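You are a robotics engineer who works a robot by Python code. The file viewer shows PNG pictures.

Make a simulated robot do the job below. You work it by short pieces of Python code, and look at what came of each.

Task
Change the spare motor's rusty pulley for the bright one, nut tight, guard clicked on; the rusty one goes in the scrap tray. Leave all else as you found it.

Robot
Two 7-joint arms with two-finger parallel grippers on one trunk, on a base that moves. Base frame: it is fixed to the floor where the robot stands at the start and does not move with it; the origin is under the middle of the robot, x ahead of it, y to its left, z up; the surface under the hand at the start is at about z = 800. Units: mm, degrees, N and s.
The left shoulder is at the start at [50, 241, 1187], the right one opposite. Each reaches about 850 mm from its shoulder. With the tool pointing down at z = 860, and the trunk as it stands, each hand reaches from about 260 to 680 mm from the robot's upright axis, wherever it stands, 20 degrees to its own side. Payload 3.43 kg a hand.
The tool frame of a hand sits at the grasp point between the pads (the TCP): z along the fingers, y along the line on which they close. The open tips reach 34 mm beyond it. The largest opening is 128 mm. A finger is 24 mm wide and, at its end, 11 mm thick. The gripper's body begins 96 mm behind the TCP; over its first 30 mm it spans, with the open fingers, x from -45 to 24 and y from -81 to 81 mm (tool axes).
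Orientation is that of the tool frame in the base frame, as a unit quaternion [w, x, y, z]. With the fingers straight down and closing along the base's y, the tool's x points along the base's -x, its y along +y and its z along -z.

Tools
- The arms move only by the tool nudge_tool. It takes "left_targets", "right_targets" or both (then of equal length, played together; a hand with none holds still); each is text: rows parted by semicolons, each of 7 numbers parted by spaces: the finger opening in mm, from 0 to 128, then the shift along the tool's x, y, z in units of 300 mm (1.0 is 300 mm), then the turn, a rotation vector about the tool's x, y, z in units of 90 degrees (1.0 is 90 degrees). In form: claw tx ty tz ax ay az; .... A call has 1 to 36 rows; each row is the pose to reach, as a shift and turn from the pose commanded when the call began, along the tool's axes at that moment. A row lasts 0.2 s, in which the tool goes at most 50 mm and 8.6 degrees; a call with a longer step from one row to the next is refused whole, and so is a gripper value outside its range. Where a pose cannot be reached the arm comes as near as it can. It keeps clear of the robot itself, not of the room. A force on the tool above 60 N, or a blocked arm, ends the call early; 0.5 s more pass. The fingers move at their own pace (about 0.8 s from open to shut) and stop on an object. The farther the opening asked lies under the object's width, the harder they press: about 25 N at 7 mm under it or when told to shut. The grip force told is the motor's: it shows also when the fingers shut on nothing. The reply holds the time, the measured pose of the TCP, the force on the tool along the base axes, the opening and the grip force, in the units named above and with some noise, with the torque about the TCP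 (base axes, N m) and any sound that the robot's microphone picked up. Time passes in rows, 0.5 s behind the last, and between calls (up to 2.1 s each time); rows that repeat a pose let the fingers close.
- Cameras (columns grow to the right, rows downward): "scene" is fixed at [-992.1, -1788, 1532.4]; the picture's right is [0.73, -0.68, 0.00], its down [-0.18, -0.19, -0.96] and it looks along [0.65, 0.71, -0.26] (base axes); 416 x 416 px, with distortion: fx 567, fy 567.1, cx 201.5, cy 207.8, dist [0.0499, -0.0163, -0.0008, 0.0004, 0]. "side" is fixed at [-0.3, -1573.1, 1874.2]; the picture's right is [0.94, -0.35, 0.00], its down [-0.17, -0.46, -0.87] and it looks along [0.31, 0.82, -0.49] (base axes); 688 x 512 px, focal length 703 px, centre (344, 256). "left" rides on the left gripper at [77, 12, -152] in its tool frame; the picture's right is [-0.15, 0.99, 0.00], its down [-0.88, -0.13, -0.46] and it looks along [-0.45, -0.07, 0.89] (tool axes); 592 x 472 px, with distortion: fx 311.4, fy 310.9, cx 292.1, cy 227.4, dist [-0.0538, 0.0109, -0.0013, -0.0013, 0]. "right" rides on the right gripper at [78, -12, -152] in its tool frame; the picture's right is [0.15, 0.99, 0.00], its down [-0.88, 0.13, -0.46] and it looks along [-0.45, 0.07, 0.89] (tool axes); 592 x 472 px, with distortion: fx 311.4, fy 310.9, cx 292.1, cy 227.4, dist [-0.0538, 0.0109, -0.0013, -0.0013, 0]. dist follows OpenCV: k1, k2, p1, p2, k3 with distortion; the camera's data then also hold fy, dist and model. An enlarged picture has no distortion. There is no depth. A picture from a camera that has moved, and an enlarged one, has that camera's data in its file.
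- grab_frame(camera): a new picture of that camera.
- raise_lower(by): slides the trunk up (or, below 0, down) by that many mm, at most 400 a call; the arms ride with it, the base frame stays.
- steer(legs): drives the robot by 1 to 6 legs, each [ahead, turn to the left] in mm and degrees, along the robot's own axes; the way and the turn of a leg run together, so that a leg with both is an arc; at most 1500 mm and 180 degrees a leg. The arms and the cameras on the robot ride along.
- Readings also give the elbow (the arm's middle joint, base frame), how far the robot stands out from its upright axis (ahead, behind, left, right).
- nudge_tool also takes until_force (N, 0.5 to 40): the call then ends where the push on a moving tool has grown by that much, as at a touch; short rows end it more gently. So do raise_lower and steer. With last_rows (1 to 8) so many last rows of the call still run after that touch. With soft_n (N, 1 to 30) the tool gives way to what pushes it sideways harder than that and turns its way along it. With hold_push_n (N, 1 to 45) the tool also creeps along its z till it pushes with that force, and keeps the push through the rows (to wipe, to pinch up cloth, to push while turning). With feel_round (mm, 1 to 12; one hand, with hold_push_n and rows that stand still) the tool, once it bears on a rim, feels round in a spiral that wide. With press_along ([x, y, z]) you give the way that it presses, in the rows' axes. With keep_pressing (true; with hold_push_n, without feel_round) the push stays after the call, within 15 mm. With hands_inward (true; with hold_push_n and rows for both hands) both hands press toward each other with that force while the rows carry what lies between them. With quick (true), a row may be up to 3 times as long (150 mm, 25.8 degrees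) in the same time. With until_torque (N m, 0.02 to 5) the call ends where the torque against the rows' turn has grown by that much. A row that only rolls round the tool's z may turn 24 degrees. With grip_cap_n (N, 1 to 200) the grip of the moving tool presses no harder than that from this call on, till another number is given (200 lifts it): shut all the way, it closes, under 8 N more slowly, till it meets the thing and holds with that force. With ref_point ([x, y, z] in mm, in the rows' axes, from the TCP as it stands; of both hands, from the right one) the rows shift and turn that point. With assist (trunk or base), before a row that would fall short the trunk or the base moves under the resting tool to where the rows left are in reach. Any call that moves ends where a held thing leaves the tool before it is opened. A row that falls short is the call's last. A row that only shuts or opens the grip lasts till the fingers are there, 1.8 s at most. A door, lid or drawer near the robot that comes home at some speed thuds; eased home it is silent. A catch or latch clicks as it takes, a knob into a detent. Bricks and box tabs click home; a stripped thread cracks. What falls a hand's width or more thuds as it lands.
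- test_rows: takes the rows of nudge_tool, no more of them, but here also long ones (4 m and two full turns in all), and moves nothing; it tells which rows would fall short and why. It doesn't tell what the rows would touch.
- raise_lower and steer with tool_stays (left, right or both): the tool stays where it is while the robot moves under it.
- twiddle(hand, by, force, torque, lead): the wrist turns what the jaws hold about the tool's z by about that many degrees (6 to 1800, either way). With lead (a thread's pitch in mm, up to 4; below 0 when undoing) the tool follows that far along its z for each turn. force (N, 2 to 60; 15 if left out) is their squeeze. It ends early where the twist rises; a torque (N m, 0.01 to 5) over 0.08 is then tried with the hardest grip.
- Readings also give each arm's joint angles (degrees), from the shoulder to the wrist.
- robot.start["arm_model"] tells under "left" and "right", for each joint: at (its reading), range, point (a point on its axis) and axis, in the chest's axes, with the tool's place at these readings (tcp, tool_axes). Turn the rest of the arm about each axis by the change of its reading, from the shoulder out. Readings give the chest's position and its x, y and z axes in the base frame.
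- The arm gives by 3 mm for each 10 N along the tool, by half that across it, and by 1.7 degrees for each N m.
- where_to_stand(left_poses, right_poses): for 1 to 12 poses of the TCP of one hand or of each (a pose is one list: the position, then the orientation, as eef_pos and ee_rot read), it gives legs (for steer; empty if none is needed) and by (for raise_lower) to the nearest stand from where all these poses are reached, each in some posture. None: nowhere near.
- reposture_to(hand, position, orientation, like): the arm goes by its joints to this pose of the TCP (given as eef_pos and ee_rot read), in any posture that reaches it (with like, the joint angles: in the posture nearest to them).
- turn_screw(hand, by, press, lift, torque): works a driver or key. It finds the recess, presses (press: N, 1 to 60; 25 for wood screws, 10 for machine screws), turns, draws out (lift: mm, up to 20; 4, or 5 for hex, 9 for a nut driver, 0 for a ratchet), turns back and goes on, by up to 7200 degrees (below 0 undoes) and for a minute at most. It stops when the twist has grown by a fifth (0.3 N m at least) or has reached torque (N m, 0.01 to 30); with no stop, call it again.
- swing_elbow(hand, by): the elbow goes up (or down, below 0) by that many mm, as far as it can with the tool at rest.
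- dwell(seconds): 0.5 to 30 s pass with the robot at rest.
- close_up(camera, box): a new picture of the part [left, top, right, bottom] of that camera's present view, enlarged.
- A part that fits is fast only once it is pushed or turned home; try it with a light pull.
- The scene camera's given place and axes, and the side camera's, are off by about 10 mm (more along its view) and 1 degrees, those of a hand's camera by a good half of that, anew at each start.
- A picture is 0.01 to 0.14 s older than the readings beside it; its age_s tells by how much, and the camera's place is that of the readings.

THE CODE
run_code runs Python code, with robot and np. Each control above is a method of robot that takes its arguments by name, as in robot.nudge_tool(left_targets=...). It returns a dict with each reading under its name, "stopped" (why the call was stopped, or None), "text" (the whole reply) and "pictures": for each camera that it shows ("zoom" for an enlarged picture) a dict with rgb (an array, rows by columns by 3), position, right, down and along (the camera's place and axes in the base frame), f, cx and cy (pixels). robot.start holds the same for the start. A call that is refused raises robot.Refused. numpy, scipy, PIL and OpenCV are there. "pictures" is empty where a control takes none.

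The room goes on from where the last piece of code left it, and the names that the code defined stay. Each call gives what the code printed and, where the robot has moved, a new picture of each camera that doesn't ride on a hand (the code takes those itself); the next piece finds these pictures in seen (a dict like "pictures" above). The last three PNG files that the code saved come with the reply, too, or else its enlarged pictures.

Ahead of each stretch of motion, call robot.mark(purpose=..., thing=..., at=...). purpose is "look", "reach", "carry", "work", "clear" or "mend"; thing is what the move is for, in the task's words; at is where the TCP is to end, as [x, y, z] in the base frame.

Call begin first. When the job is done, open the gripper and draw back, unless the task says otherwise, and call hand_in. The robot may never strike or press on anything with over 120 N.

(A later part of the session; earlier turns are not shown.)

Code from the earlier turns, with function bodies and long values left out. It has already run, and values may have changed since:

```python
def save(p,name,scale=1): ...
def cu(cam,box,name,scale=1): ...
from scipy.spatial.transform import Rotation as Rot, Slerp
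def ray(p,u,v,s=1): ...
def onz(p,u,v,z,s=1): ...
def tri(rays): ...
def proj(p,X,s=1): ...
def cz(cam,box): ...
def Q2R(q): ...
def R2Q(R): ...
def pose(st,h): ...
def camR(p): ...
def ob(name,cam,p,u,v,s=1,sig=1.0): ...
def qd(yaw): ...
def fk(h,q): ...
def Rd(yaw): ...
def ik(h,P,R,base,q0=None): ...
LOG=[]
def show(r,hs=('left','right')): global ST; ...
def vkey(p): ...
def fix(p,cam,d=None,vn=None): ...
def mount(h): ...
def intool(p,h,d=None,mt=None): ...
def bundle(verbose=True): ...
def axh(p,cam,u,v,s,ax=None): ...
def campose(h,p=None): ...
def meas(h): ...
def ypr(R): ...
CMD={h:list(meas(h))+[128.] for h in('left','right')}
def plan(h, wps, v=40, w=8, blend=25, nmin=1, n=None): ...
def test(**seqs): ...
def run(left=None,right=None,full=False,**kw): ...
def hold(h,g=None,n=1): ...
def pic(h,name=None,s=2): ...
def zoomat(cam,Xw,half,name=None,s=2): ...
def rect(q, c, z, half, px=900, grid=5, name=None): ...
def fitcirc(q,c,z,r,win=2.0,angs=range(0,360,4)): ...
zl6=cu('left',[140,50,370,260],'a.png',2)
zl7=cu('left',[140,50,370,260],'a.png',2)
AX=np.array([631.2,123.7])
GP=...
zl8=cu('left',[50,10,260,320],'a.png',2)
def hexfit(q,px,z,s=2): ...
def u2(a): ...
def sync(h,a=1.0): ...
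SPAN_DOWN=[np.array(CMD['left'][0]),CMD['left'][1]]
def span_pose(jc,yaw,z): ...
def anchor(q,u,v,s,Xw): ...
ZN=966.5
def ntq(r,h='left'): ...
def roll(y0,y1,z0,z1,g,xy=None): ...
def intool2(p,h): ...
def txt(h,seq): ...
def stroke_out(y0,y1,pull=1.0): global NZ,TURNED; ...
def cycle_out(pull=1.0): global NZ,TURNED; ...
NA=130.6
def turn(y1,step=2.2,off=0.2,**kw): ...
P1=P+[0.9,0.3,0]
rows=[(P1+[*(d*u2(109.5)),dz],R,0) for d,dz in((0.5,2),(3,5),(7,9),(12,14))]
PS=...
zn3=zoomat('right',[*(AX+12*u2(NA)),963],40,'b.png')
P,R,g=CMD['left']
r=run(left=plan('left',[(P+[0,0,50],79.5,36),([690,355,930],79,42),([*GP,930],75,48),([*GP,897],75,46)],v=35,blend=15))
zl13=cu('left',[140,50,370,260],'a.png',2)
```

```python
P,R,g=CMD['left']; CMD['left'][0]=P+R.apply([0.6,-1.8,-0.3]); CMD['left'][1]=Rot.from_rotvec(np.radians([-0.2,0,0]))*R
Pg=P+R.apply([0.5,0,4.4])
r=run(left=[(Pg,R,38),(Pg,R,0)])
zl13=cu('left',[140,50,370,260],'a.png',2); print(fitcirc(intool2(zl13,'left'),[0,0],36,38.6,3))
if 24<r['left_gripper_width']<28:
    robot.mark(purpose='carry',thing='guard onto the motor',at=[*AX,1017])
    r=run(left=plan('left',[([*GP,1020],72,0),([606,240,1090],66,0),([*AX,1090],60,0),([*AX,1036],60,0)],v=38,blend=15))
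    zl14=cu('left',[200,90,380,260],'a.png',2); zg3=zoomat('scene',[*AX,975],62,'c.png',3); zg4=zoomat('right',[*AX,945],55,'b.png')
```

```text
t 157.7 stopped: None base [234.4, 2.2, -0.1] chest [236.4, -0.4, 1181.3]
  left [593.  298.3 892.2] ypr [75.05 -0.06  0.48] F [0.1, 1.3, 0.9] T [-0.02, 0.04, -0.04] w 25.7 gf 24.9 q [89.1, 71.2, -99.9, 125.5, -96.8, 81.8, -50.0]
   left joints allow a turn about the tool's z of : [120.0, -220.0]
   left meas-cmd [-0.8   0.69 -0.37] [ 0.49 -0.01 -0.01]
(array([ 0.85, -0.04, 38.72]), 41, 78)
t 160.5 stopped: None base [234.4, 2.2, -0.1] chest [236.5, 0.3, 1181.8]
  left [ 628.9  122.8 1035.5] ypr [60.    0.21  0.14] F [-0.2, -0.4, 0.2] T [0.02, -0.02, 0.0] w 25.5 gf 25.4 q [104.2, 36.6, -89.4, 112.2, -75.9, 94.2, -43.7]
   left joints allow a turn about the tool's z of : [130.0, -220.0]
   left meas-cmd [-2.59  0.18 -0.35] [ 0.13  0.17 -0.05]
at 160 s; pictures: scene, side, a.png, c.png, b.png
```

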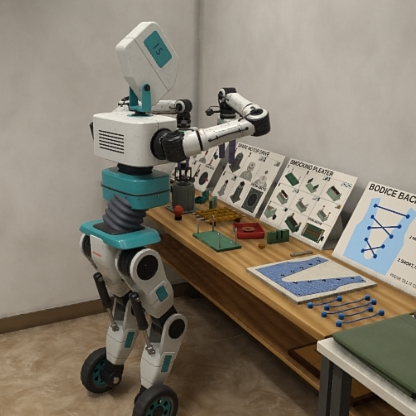

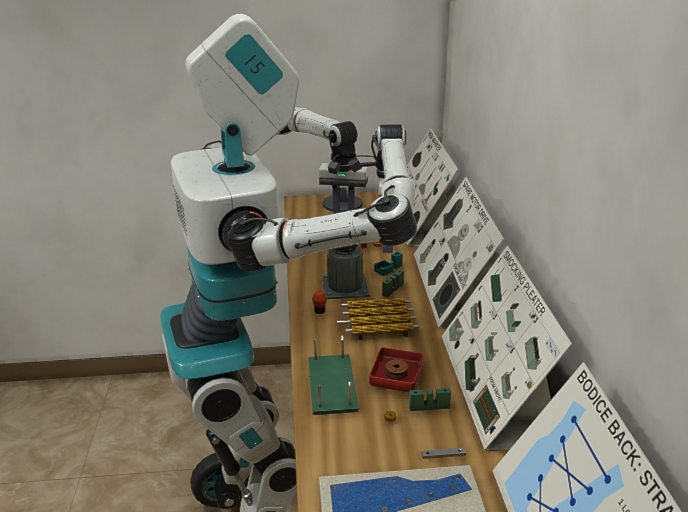

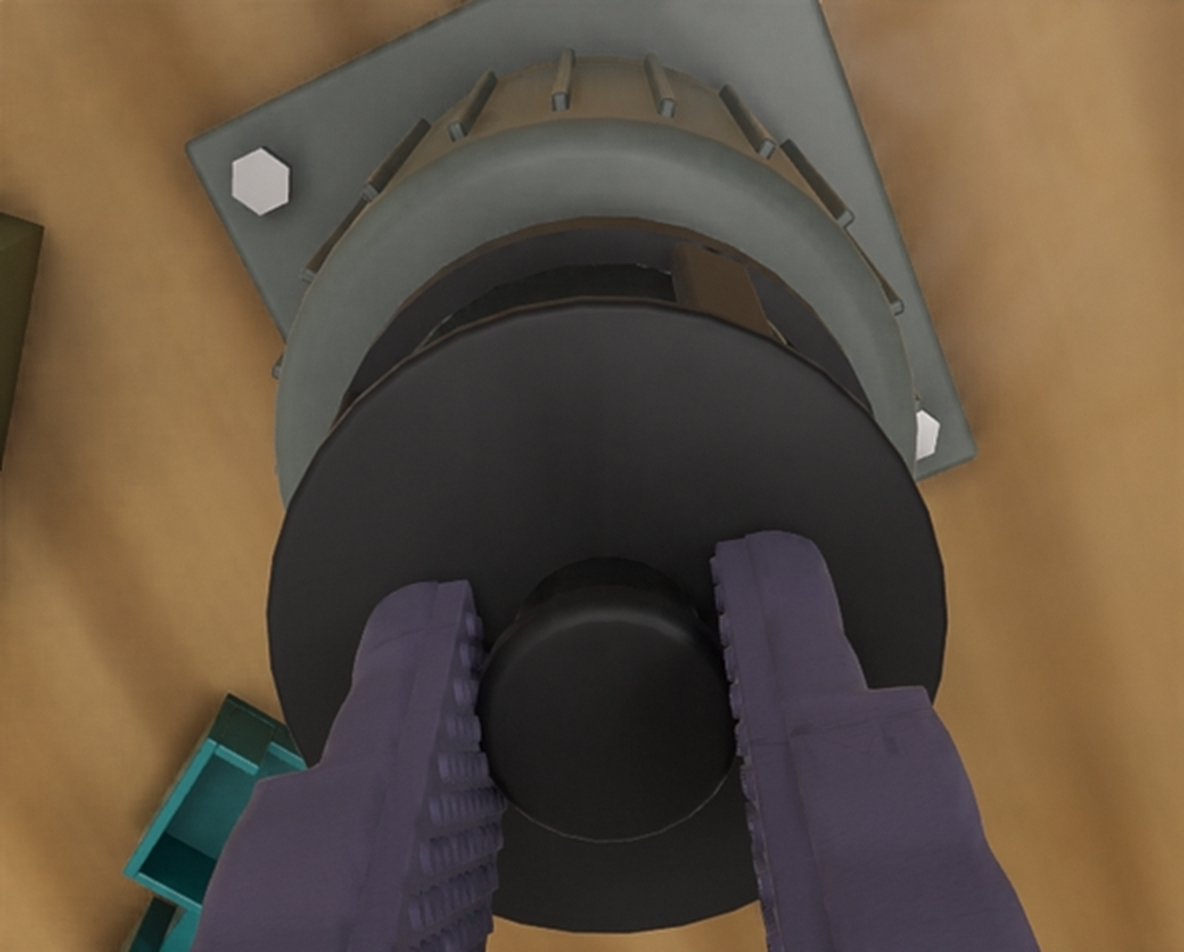

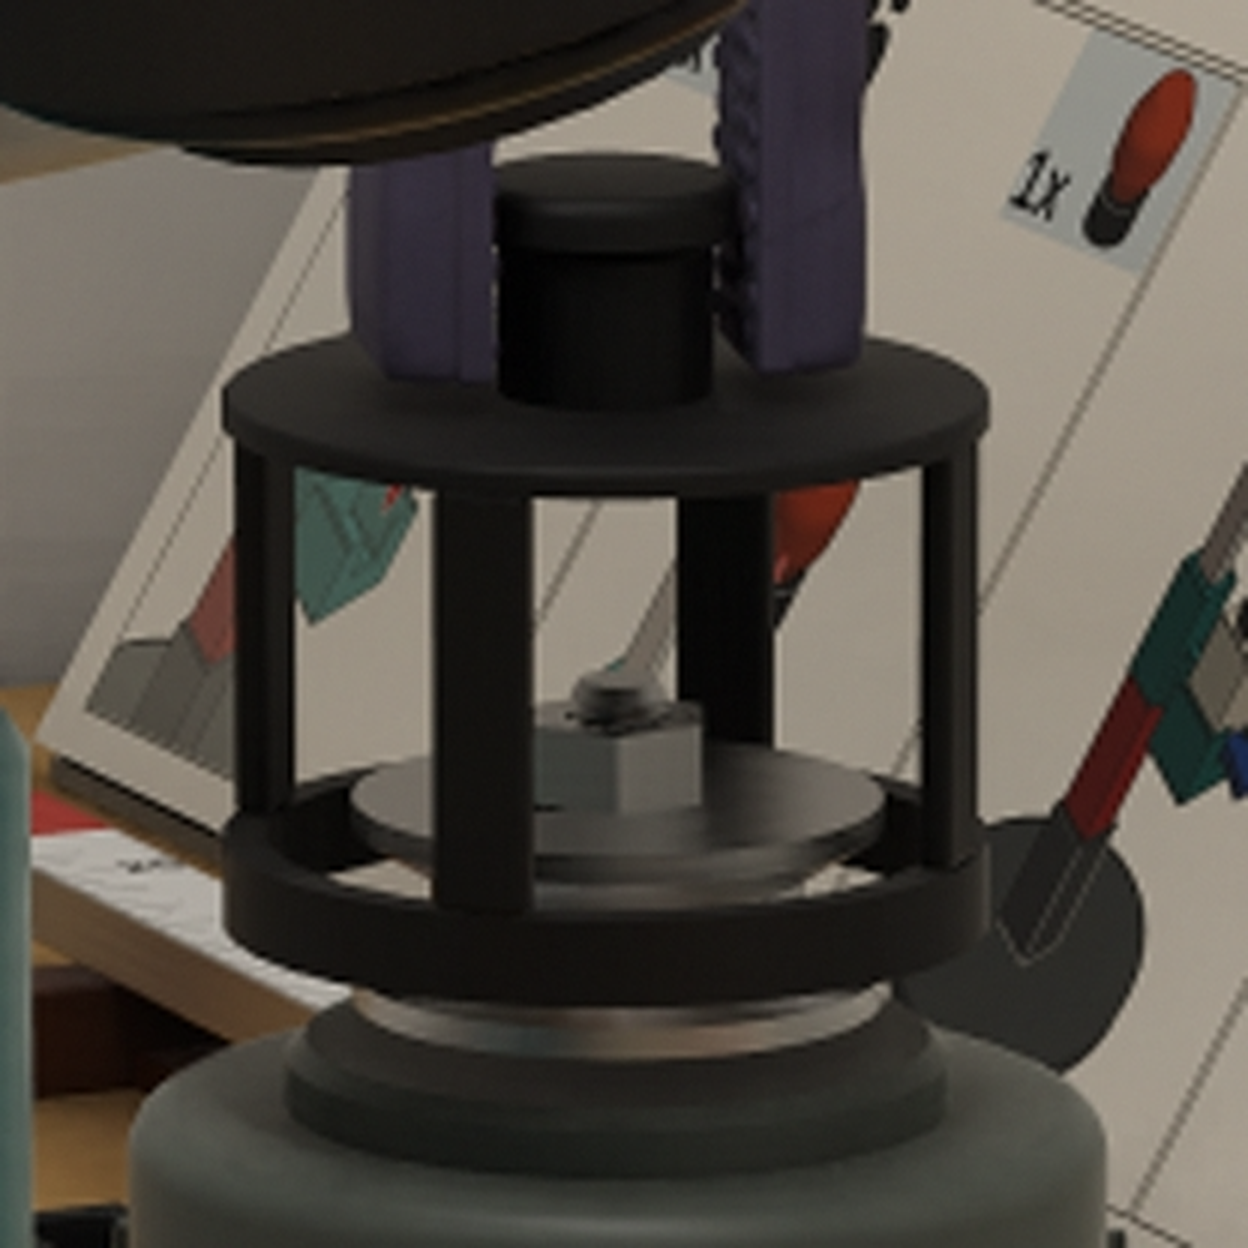

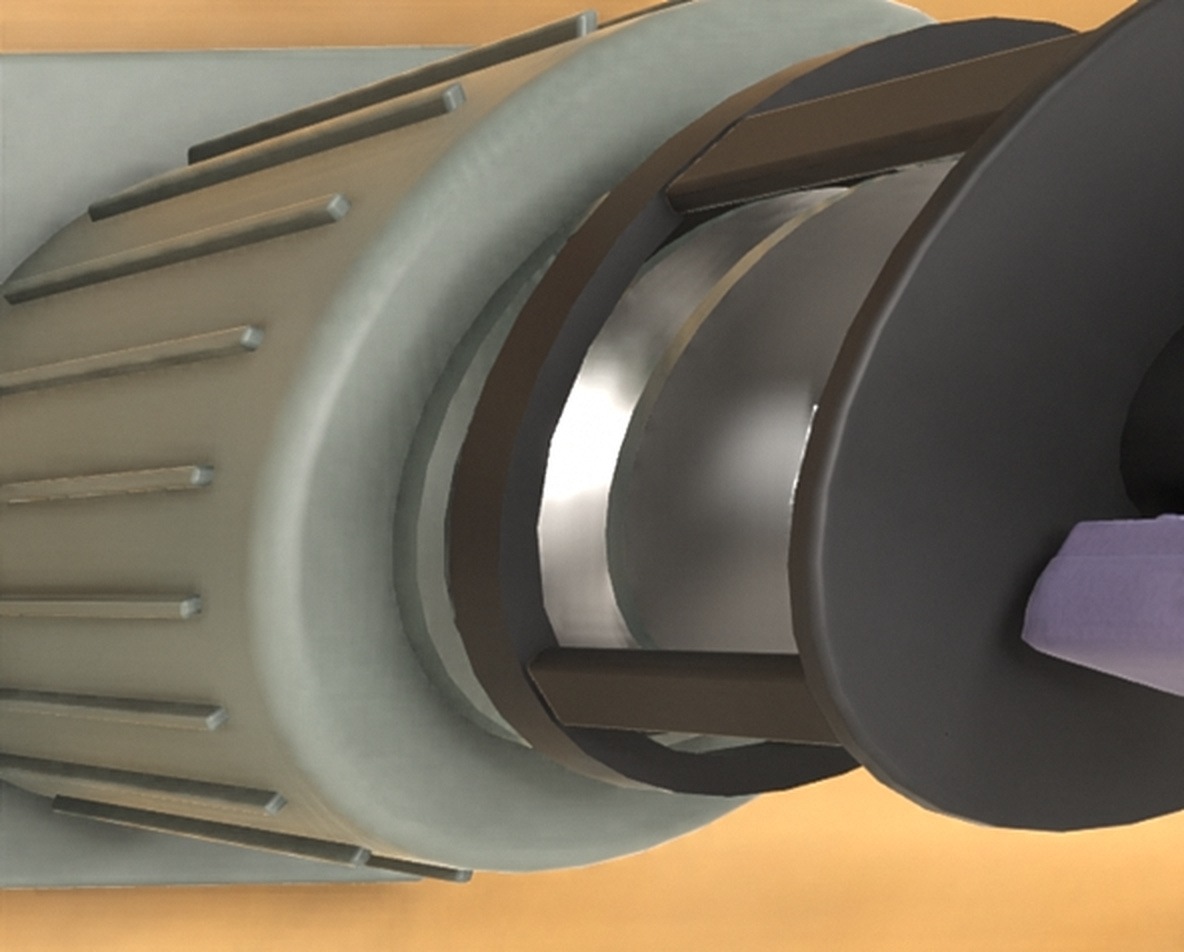

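```python
an=list(range(-70,71,2))
q0=intool2(zl6,'left'); q1=intool2(zl14,'left')
b0=fitcirc(q0,[1.5,-.5],97,49,2.5,an); d0=fitcirc(q0,[1.5,-.5],36,38.6,2); r0=fitcirc(q0,[1.5,-.5],91,38.5,1.2,range(-55,56,2))
print('seated: body',b0,'disc',d0,'ring',r0)
for dz in (18.2,18.7,19.2): print(dz,fitcirc(q1,[0,-1],97+dz,49,2.5,an))
print('now disc',fitcirc(q1,[1,0],36,38.6,2),'ring',fitcirc(q1,[1,0],91,38.5,1.2,range(-55,56,2)))
print('bolt',onz(q0,476,335,203,2),onz(q1,260,181,203+18.7,2))
```

```text
seated: body (array([ 0.47, -0.69, 50.84]), 41, 71) disc (array([ 1.88, -0.48, 38.58]), 48, 87) ring (array([ 1.72, -0.68, 38.83]), 56, 56)
18.2 (array([-1.07, -1.94, 50.76]), 44, 71)
18.7 (array([-1.24, -1.93, 50.88]), 43, 71)
19.2 (array([-1.43, -1.94, 51.02]), 45, 71)
now disc (array([ 0.79,  0.  , 38.72]), 48, 83) ring (array([ 0.78, -0.35, 38.81]), 52, 56)
bolt [ 38.98 -64.82 203.  ] [ 37.03 -66.38 221.7 ]
at 160 s; pictures: none, as the robot has not moved
```

```python
P,R,g=CMD['left']; Pc=P+R.apply([-0.7,-1.35,0]); GZ=P[2]-18.7
robot.mark(purpose='work',thing='guard',at=[*AX,1017])
r=run(left=[(Pc-[0,0,d],R,0) for d in (5,9.5,13,16,18.5,20.5,22.5)],until_force=22)
zl14=cu('left',[140,50,370,260],'a.png',2); zg3=zoomat('scene',[*AX,975],62,'c.png',3); zg4=zoomat('right',[*AX,945],55,'b.png')
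```

```text
t 162.2 stopped: None base [234.4, 2.2, -0.1] chest [235.4, -0.3, 1182.5]
  left [ 632.3  123.4 1016.8] ypr [60.    0.11  0.2 ] F [-0.3, -1.1, 9.2] T [0.11, 0.1, 0.01] w 25.5 gf 25.0 q [102.1, 36.8, -90.6, 112.7, -78.3, 92.6, -43.8]
   left joints allow a turn about the tool's z of : [130.0, -220.0]
   heard : snap
   left meas-cmd [-1.27 -0.23  3.46] [ 0.21  0.17 -0.07]
at 162 s; pictures: scene, side, a.png, c.png, b.png
```

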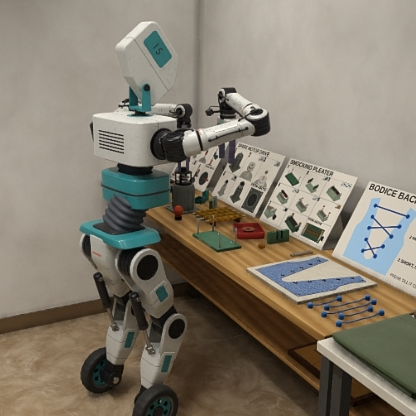

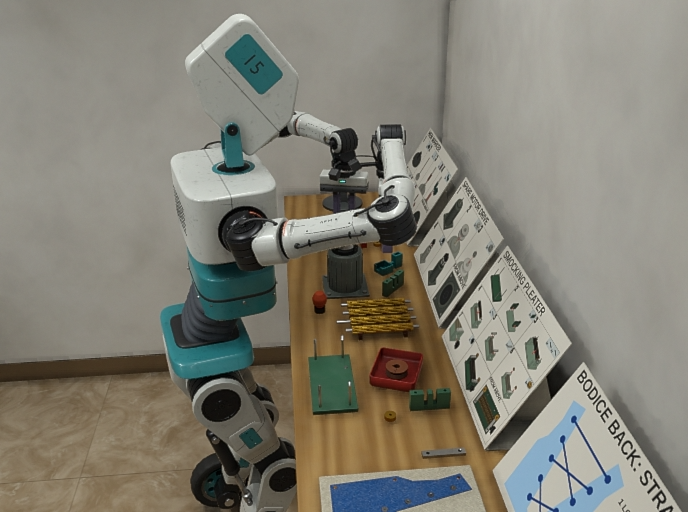

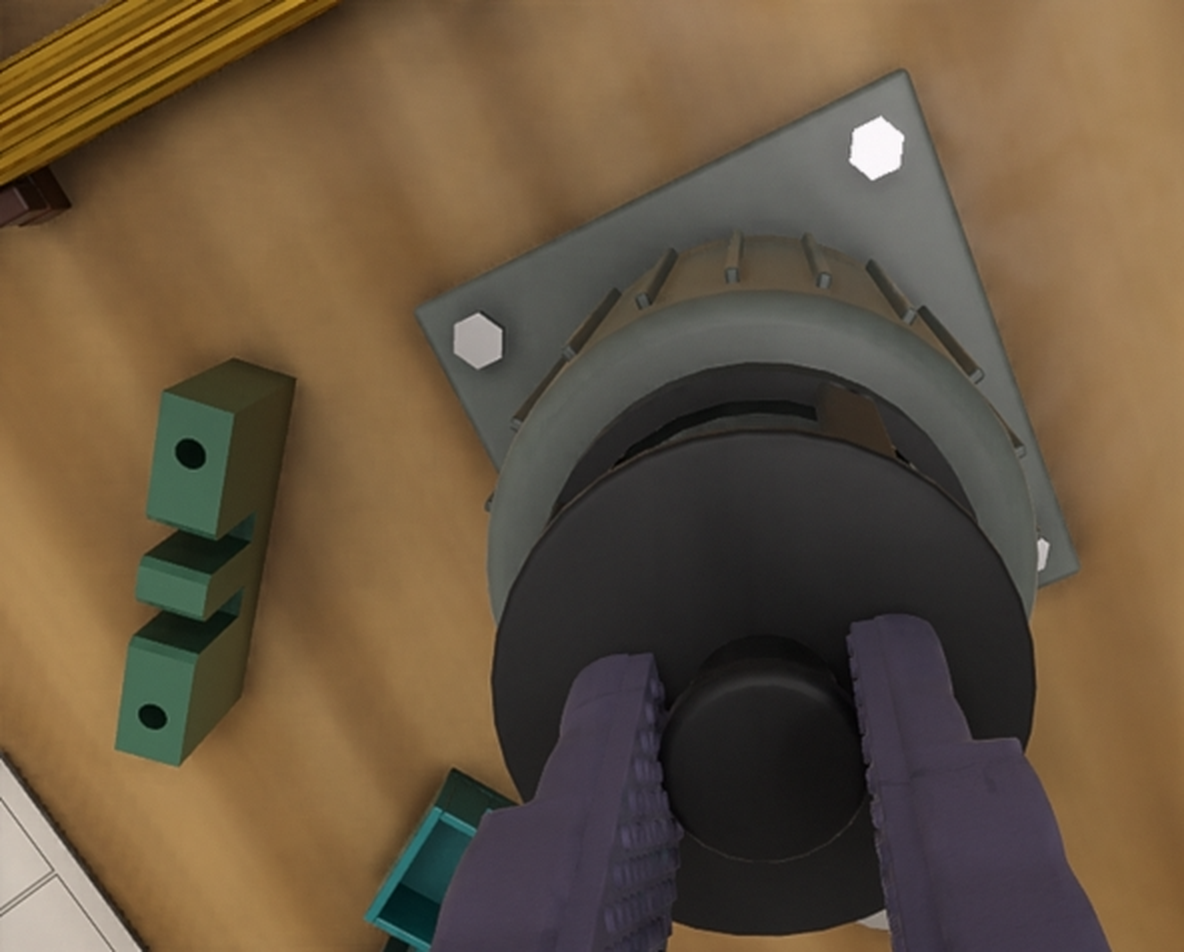

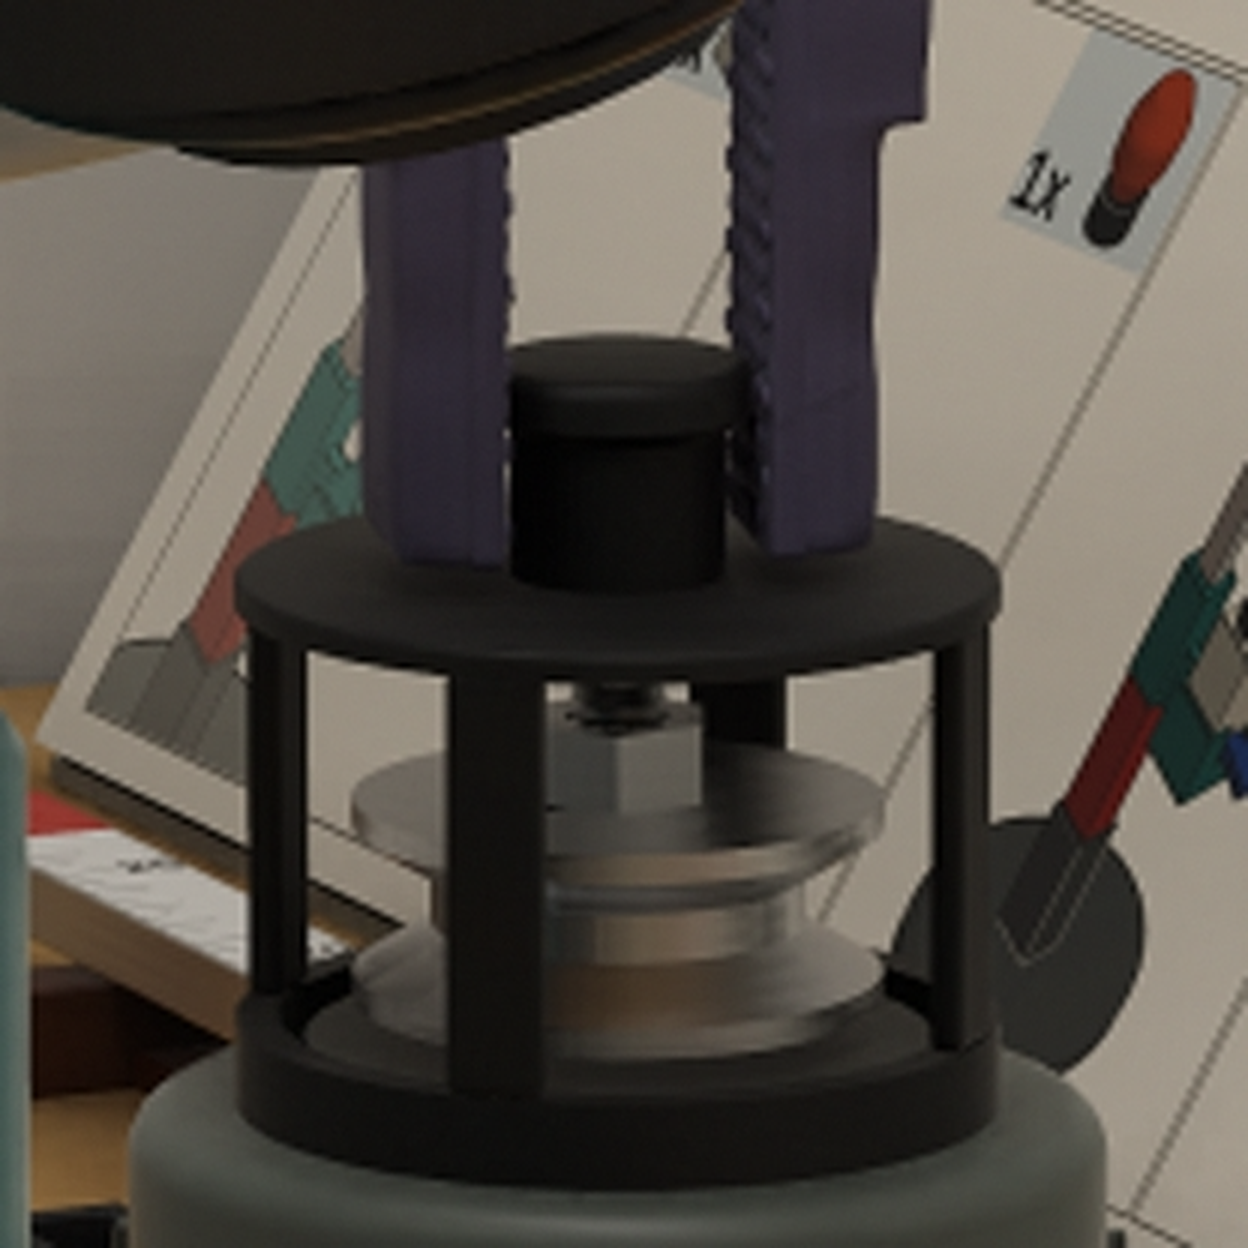

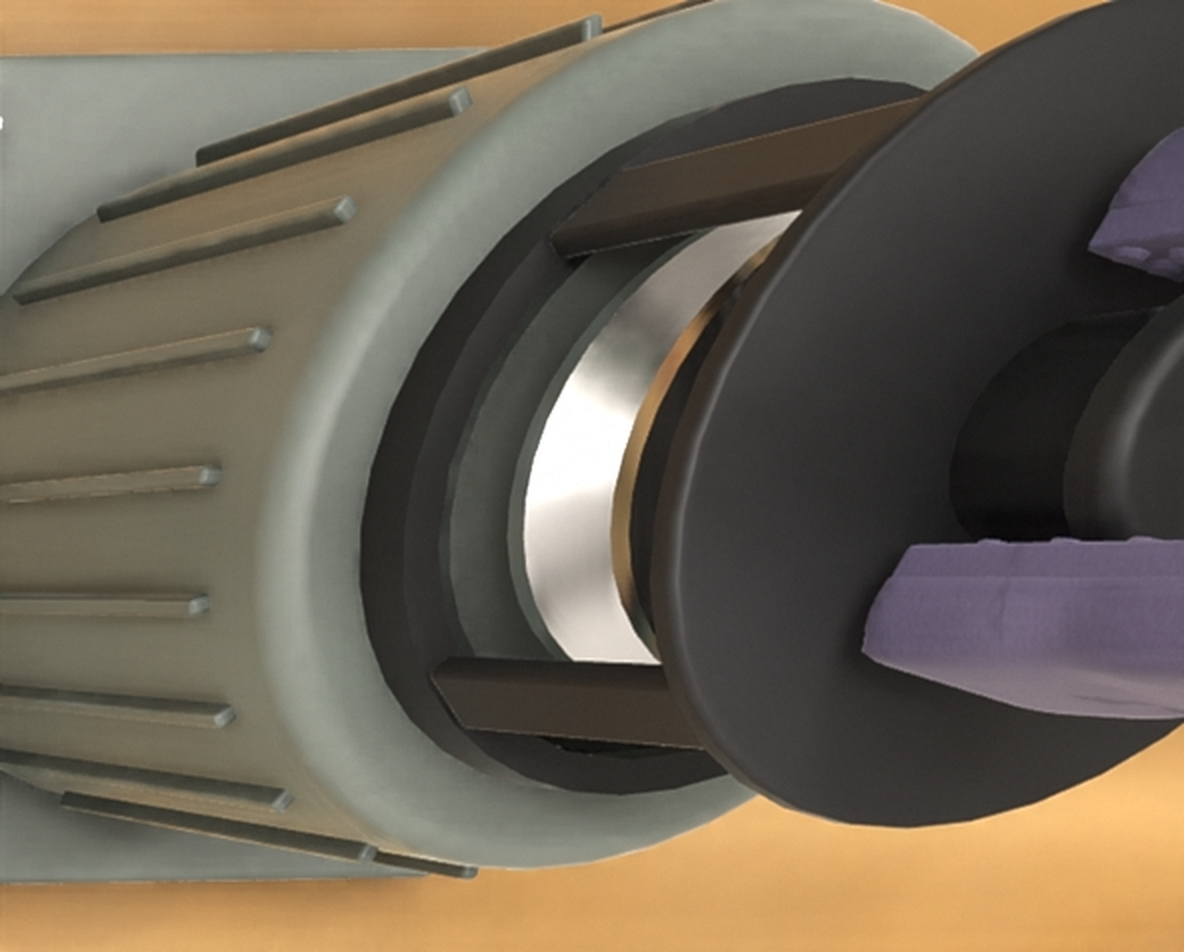

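```python
P,R,g=CMD['left']
r=run(left=[(P+[0,0,2.5],R,0),(P+[0,0,4.3],R,0),(P+[0,0,4.3],R,0),(P+[0,0,4.3],R,0)])
zg5=zoomat('scene',[*AX,975],62,'c.png',3)
```

```text
t 163.0 stopped: None base [234.4, 2.2, -0.1] chest [236.8, -1.3, 1181.6]
  left [ 632.3  123.4 1016.8] ypr [60.    0.21  0.14] F [0.3, -3.0, 0.2] T [0.02, 0.06, 0.03] w 25.5 gf 24.4 q [102.2, 36.9, -90.5, 112.9, -78.3, 92.6, -43.7]
   left_mean force : [0.56, -3.47, 0.38]
   right_mean force : [0.03, 0.14, -0.61]
   left joints allow a turn about the tool's z of : [130.0, -220.0]
   left meas-cmd [-1.28 -0.21 -0.83] [ 0.16  0.23 -0.07]
at 163 s; pictures: scene, side, c.png
```

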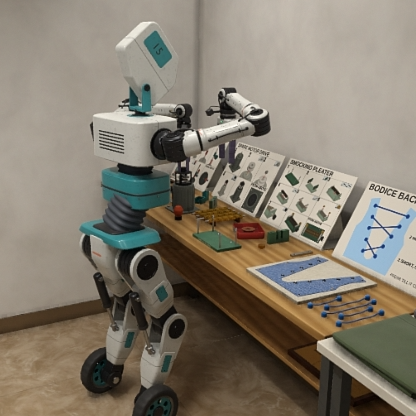

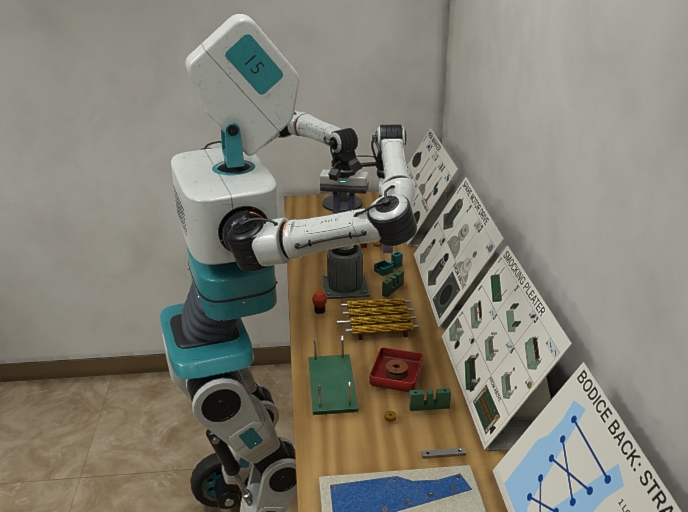

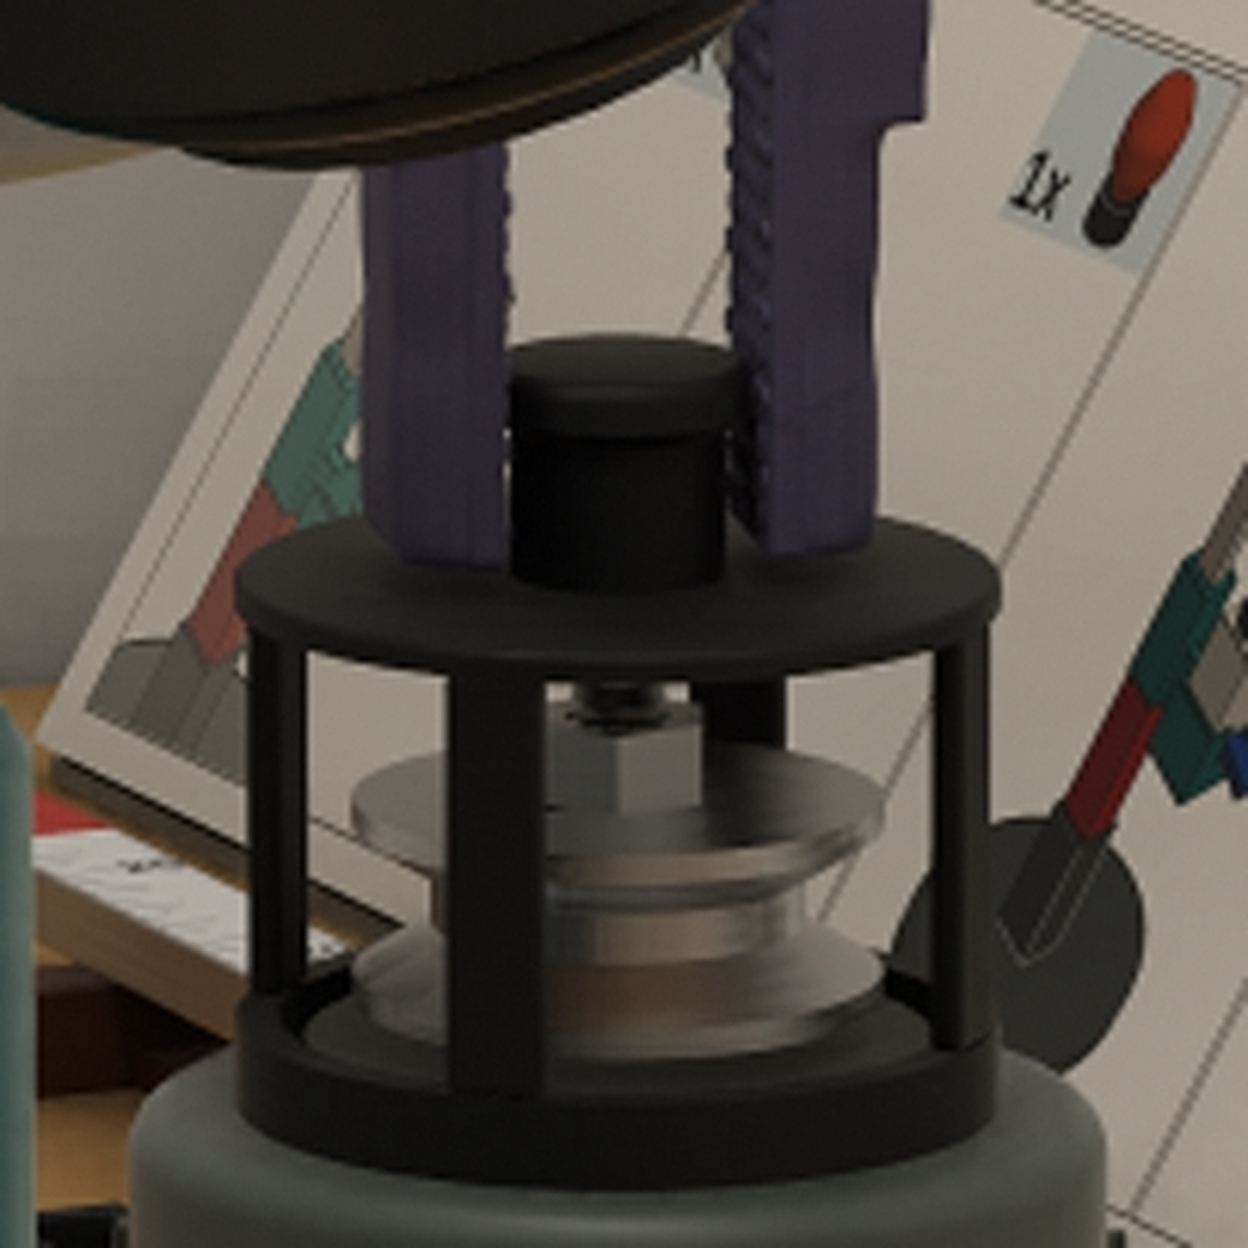

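```python
print(CMD['left'])
zoomat('scene',[*AX,975],62,'c.png',3)
pic('left','l.png')
```

```text
[array([ 632.72,  123.63, 1017.8 ]), Rotation.from_matrix(array([[-0.5 , -0.87,  0.  ],
                            [-0.87,  0.5 ,  0.  ],
                            [-0.  ,  0.  , -1.  ]])), 0]
at 163 s; pictures: c.png, l.png
```

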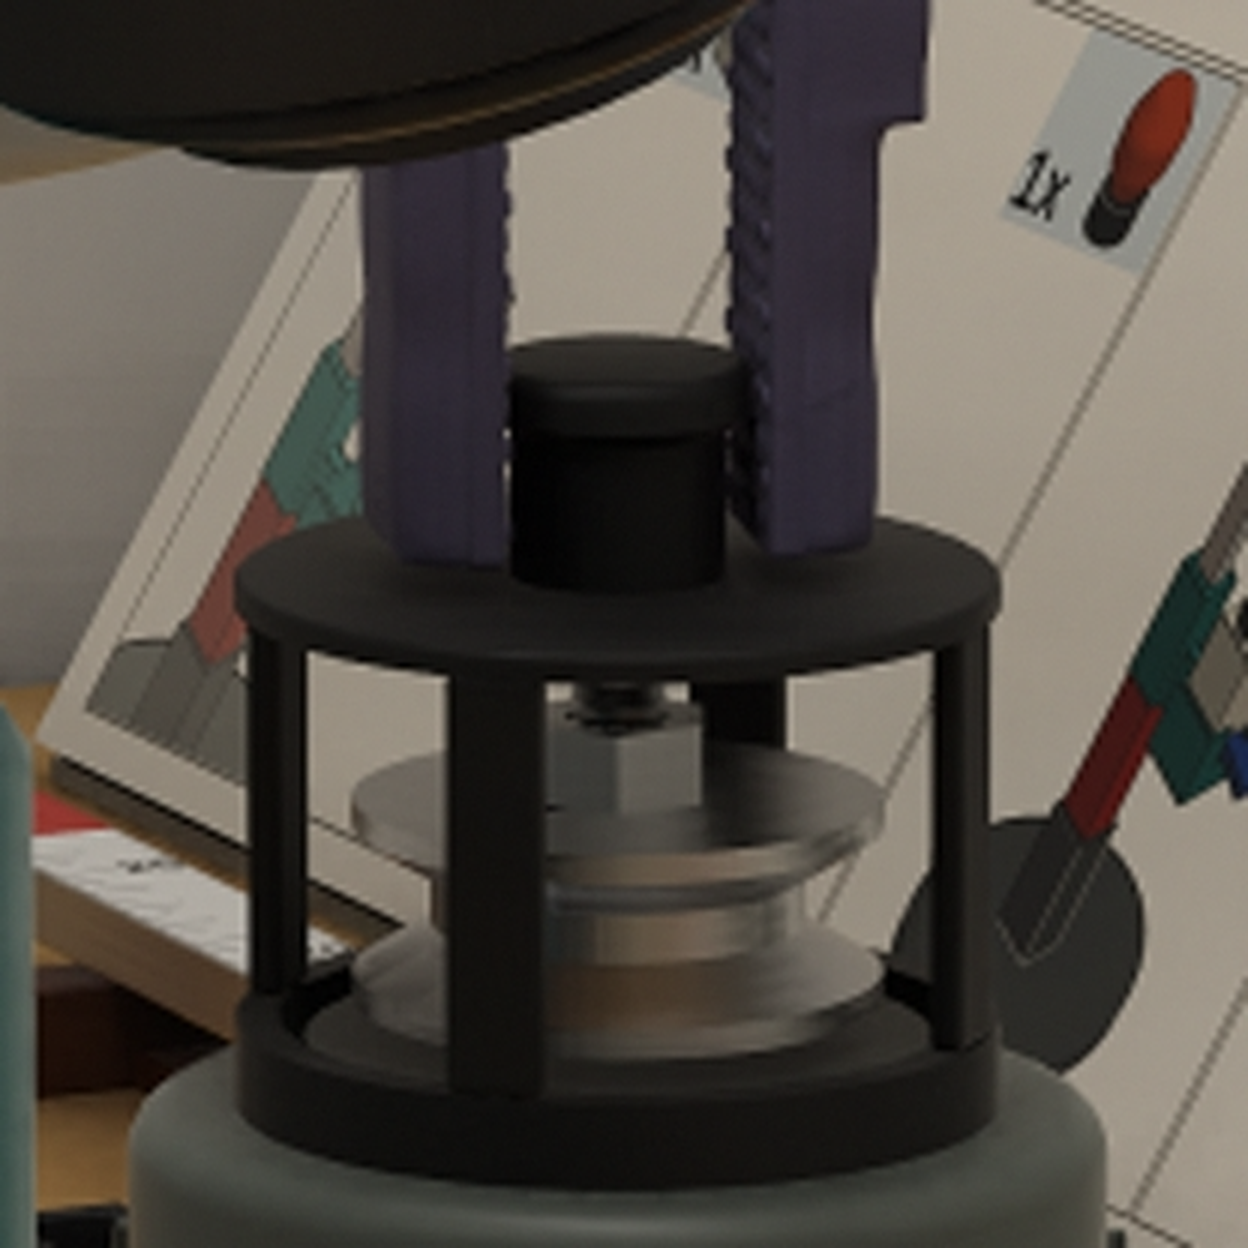

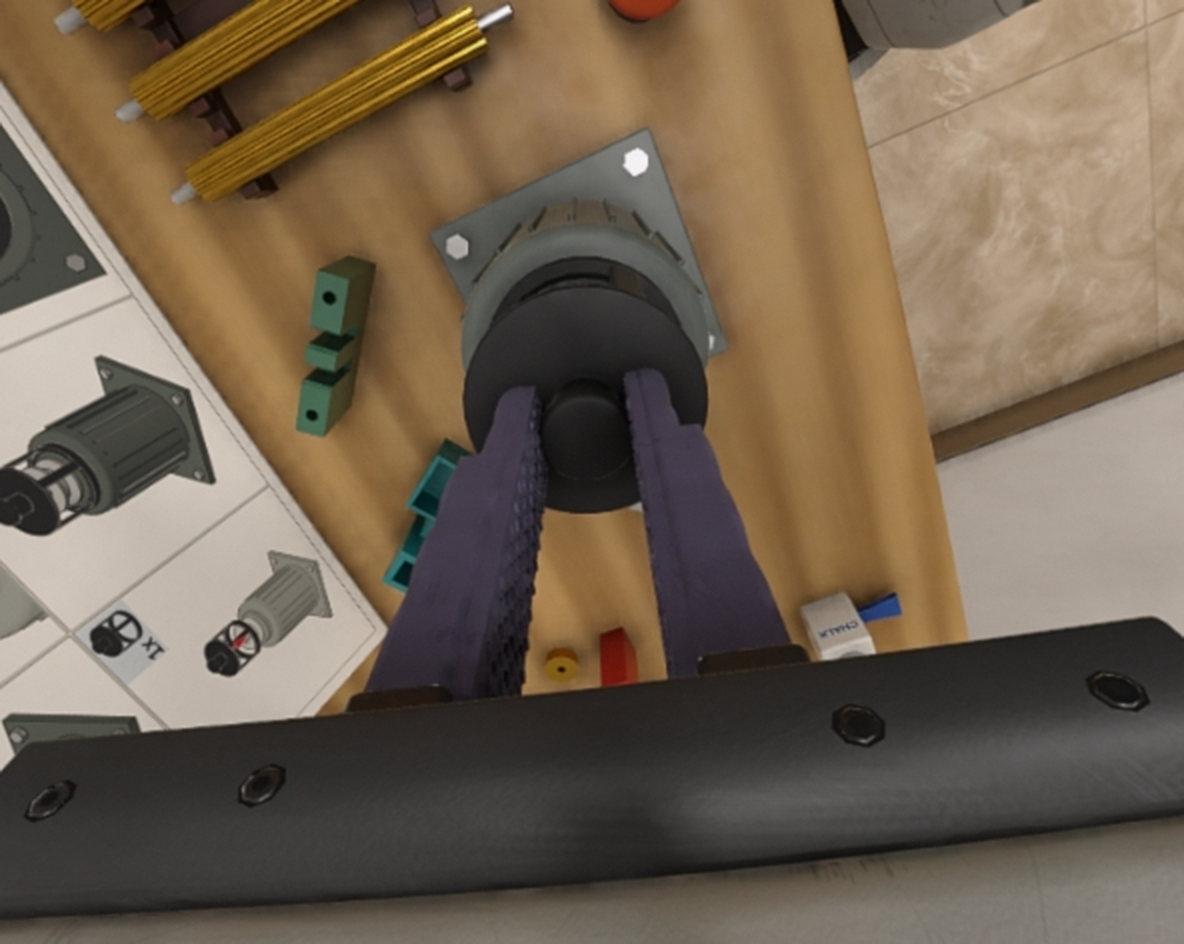

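```python
P,R,g=CMD['left']
Pn=P+np.array([0.05,-0.55,1.0])
robot.mark(purpose='work',thing='guard',at=[float(x) for x in Pn])
r=run(left=[(Pn,R,0)]*4,full=True)
zoomat('scene',[*AX,975],62,'c.png',2)
```

```text
t: 163.9
left_eef_pos: [632.3, 123.4, 1016.8]
left_ee_rot: [-0.001, -0.5, 0.866, 0.002]
left_force: [1.7, -1.1, -2.2]
left_mean force: [2.46, -2.12, -1.5]
left_wrist_torque: [0.04, 0.01, 0.01]
left_gripper_width: 25.5
left_gripper_force: 25.4
left_joint angles: [102.2, 36.9, -90.5, 112.9, -78.3, 92.6, -43.6]
left_elbow: [540.3, 407.9, 1233.6]
right_eef_pos: [654.7, -126.4, 1099.9]
right_ee_rot: [-0.002, 0.215, 0.977, 0.001]
right_force: [-0.4, 0.1, -0.2]
right_mean force: [-0.35, -0.07, 0.52]
right_wrist_torque: [0.0, 0.0, 0.0]
right_gripper_width: 110.4
right_gripper_force: 0.0
right_joint angles: [106.9, 33.3, -82.7, 101.6, -72.3, 102.8, -84.0]
right_elbow: [543.5, -397.0, 1262.7]
left joints allow a turn about the tool's z of: [130.0, -220.0]
trunk travel left (down, up): [-353.0, 48.0]
robot x, y, heading: [234.4, 2.2, -0.1]
stands out: [469.0, 280.0, 468.0, 456.0]
chest position: [237.1, -1.2, 1181.7]
chest axes: [[1.0, -0.0038, -0.0004], [0.0038, 1.0, 0.0002], [0.0004, -0.0002, 1.0]]
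t 163.9 stopped: None base [234.4, 2.2, -0.1] chest [237.1, -1.2, 1181.7]
  left [ 632.3  123.4 1016.8] ypr [60.    0.21  0.14] F [1.7, -1.1, -2.2] T [0.04, 0.01, 0.01] w 25.5 gf 25.4 q [102.2, 36.9, -90.5, 112.9, -78.3, 92.6, -43.6]
   left_mean force : [2.46, -2.12, -1.5]
   right_mean force : [-0.35, -0.07, 0.52]
   left joints allow a turn about the tool's z of : [130.0, -220.0]
   left meas-cmd [-1.31  0.33 -1.84] [ 0.15  0.23 -0.07]
at 164 s; pictures: scene, side, c.png
```

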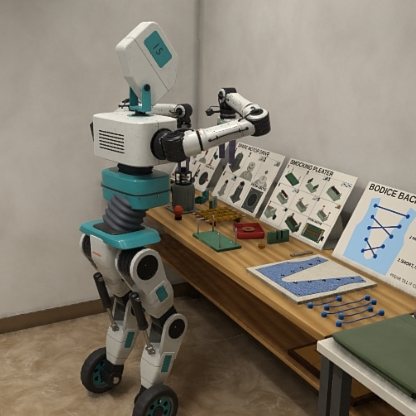

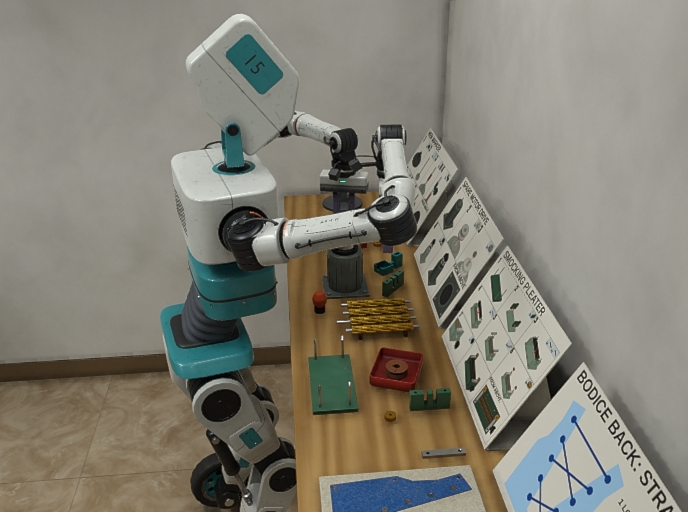

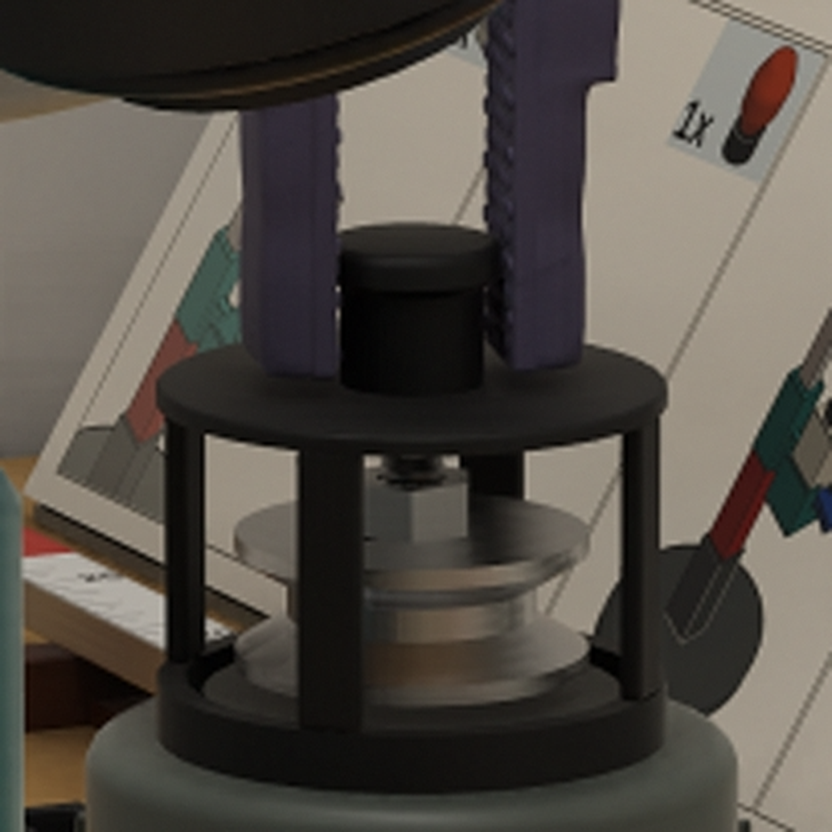

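```python
P,R,g=CMD['left']
END=[610,270,1110]
CMD['left']=[P,R,52]
seq=[(P,R,52)]+plan('left',[(P+np.array([0,0,75]),None,70),(END,35,110)],v=30,blend=20)
CMD['left']=[P,R,g]
for s in seq: print(np.round(s[0],1), round(s[2]))
t=robot.test_rows(left_targets=txt('left',seq))
print(t['text'])
```

```text
[ 632.8  123.1 1018.8] 52
[ 632.8  123.1 1032.8] 55
[ 632.8  123.1 1060.9] 62
[ 632.3  126.4 1086. ] 69
[ 629.2  145.9 1096.3] 76
[ 625.   173.5 1099.4] 84
[ 620.7  201.1 1102.4] 91
[ 616.4  228.6 1105.4] 99
[ 612.1  256.2 1108.5] 106
[ 610.  270. 1110.] 110
every row is in reach
at 164 s; pictures: scene, side
```

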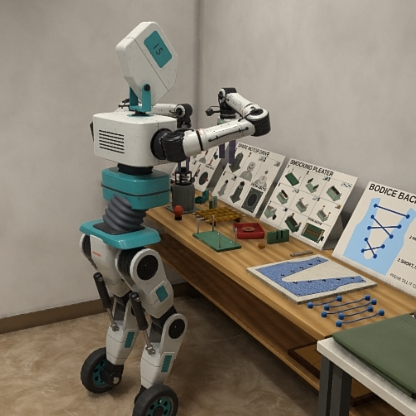

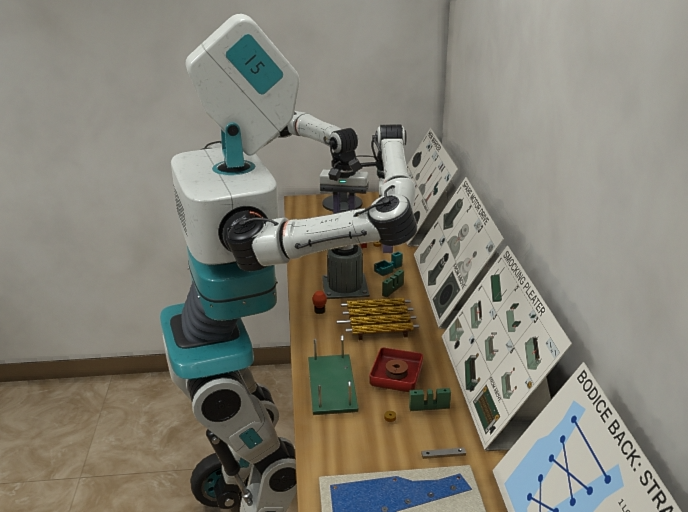

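```python
robot.mark(purpose='clear',thing='guard',at=END)
r=run(left=hold('left',52,1))
print('heard' in r, r.get('heard'))
if 'heard' not in r and r['left_gripper_width']>45:
    r=run(left=seq[1:])
    print('heard' in r, r.get('heard'))
zoomat('scene',[*AX,975],62,'c.png',2)
pic('left','l.png')
pic('right','r.png')
```

```text
t 164.7 stopped: None base [234.4, 2.3, -0.1] chest [236.7, -0.9, 1181.7]
  left [ 630.9  123.  1018.3] ypr [60.    0.21  0.14] F [-0.1, -0.6, -0.1] T [-0.01, 0.02, -0.01] w 51.8 gf 0.1 q [102.2, 37.0, -90.4, 113.0, -78.1, 92.7, -43.6]
   left_mean force : [1.42, -1.49, -1.17]
   right_mean force : [0.02, 0.03, -0.04]
   left joints allow a turn about the tool's z of : [130.0, -220.0]
   left meas-cmd [-2.35  0.51 -0.73] [ 0.16  0.24 -0.06]
False None
t 167.0 stopped: None base [234.4, 2.2, -0.1] chest [236.7, -1.0, 1181.5]
  left [ 608.3  270.5 1111.3] ypr [34.8  0.  -0. ] F [0.4, 0.3, 0.9] T [-0.01, 0.01, 0.01] w 109.8 gf 0.1 q [109.5, 60.8, -80.7, 114.8, -69.3, 109.4, -86.5]
   left joints allow a turn about the tool's z of : [80.0, -260.0]
   left meas-cmd [-1.56  0.45  1.24] [ 0.    0.08 -0.17]
False None
at 167 s; pictures: scene, side, c.png, l.png, r.png
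```

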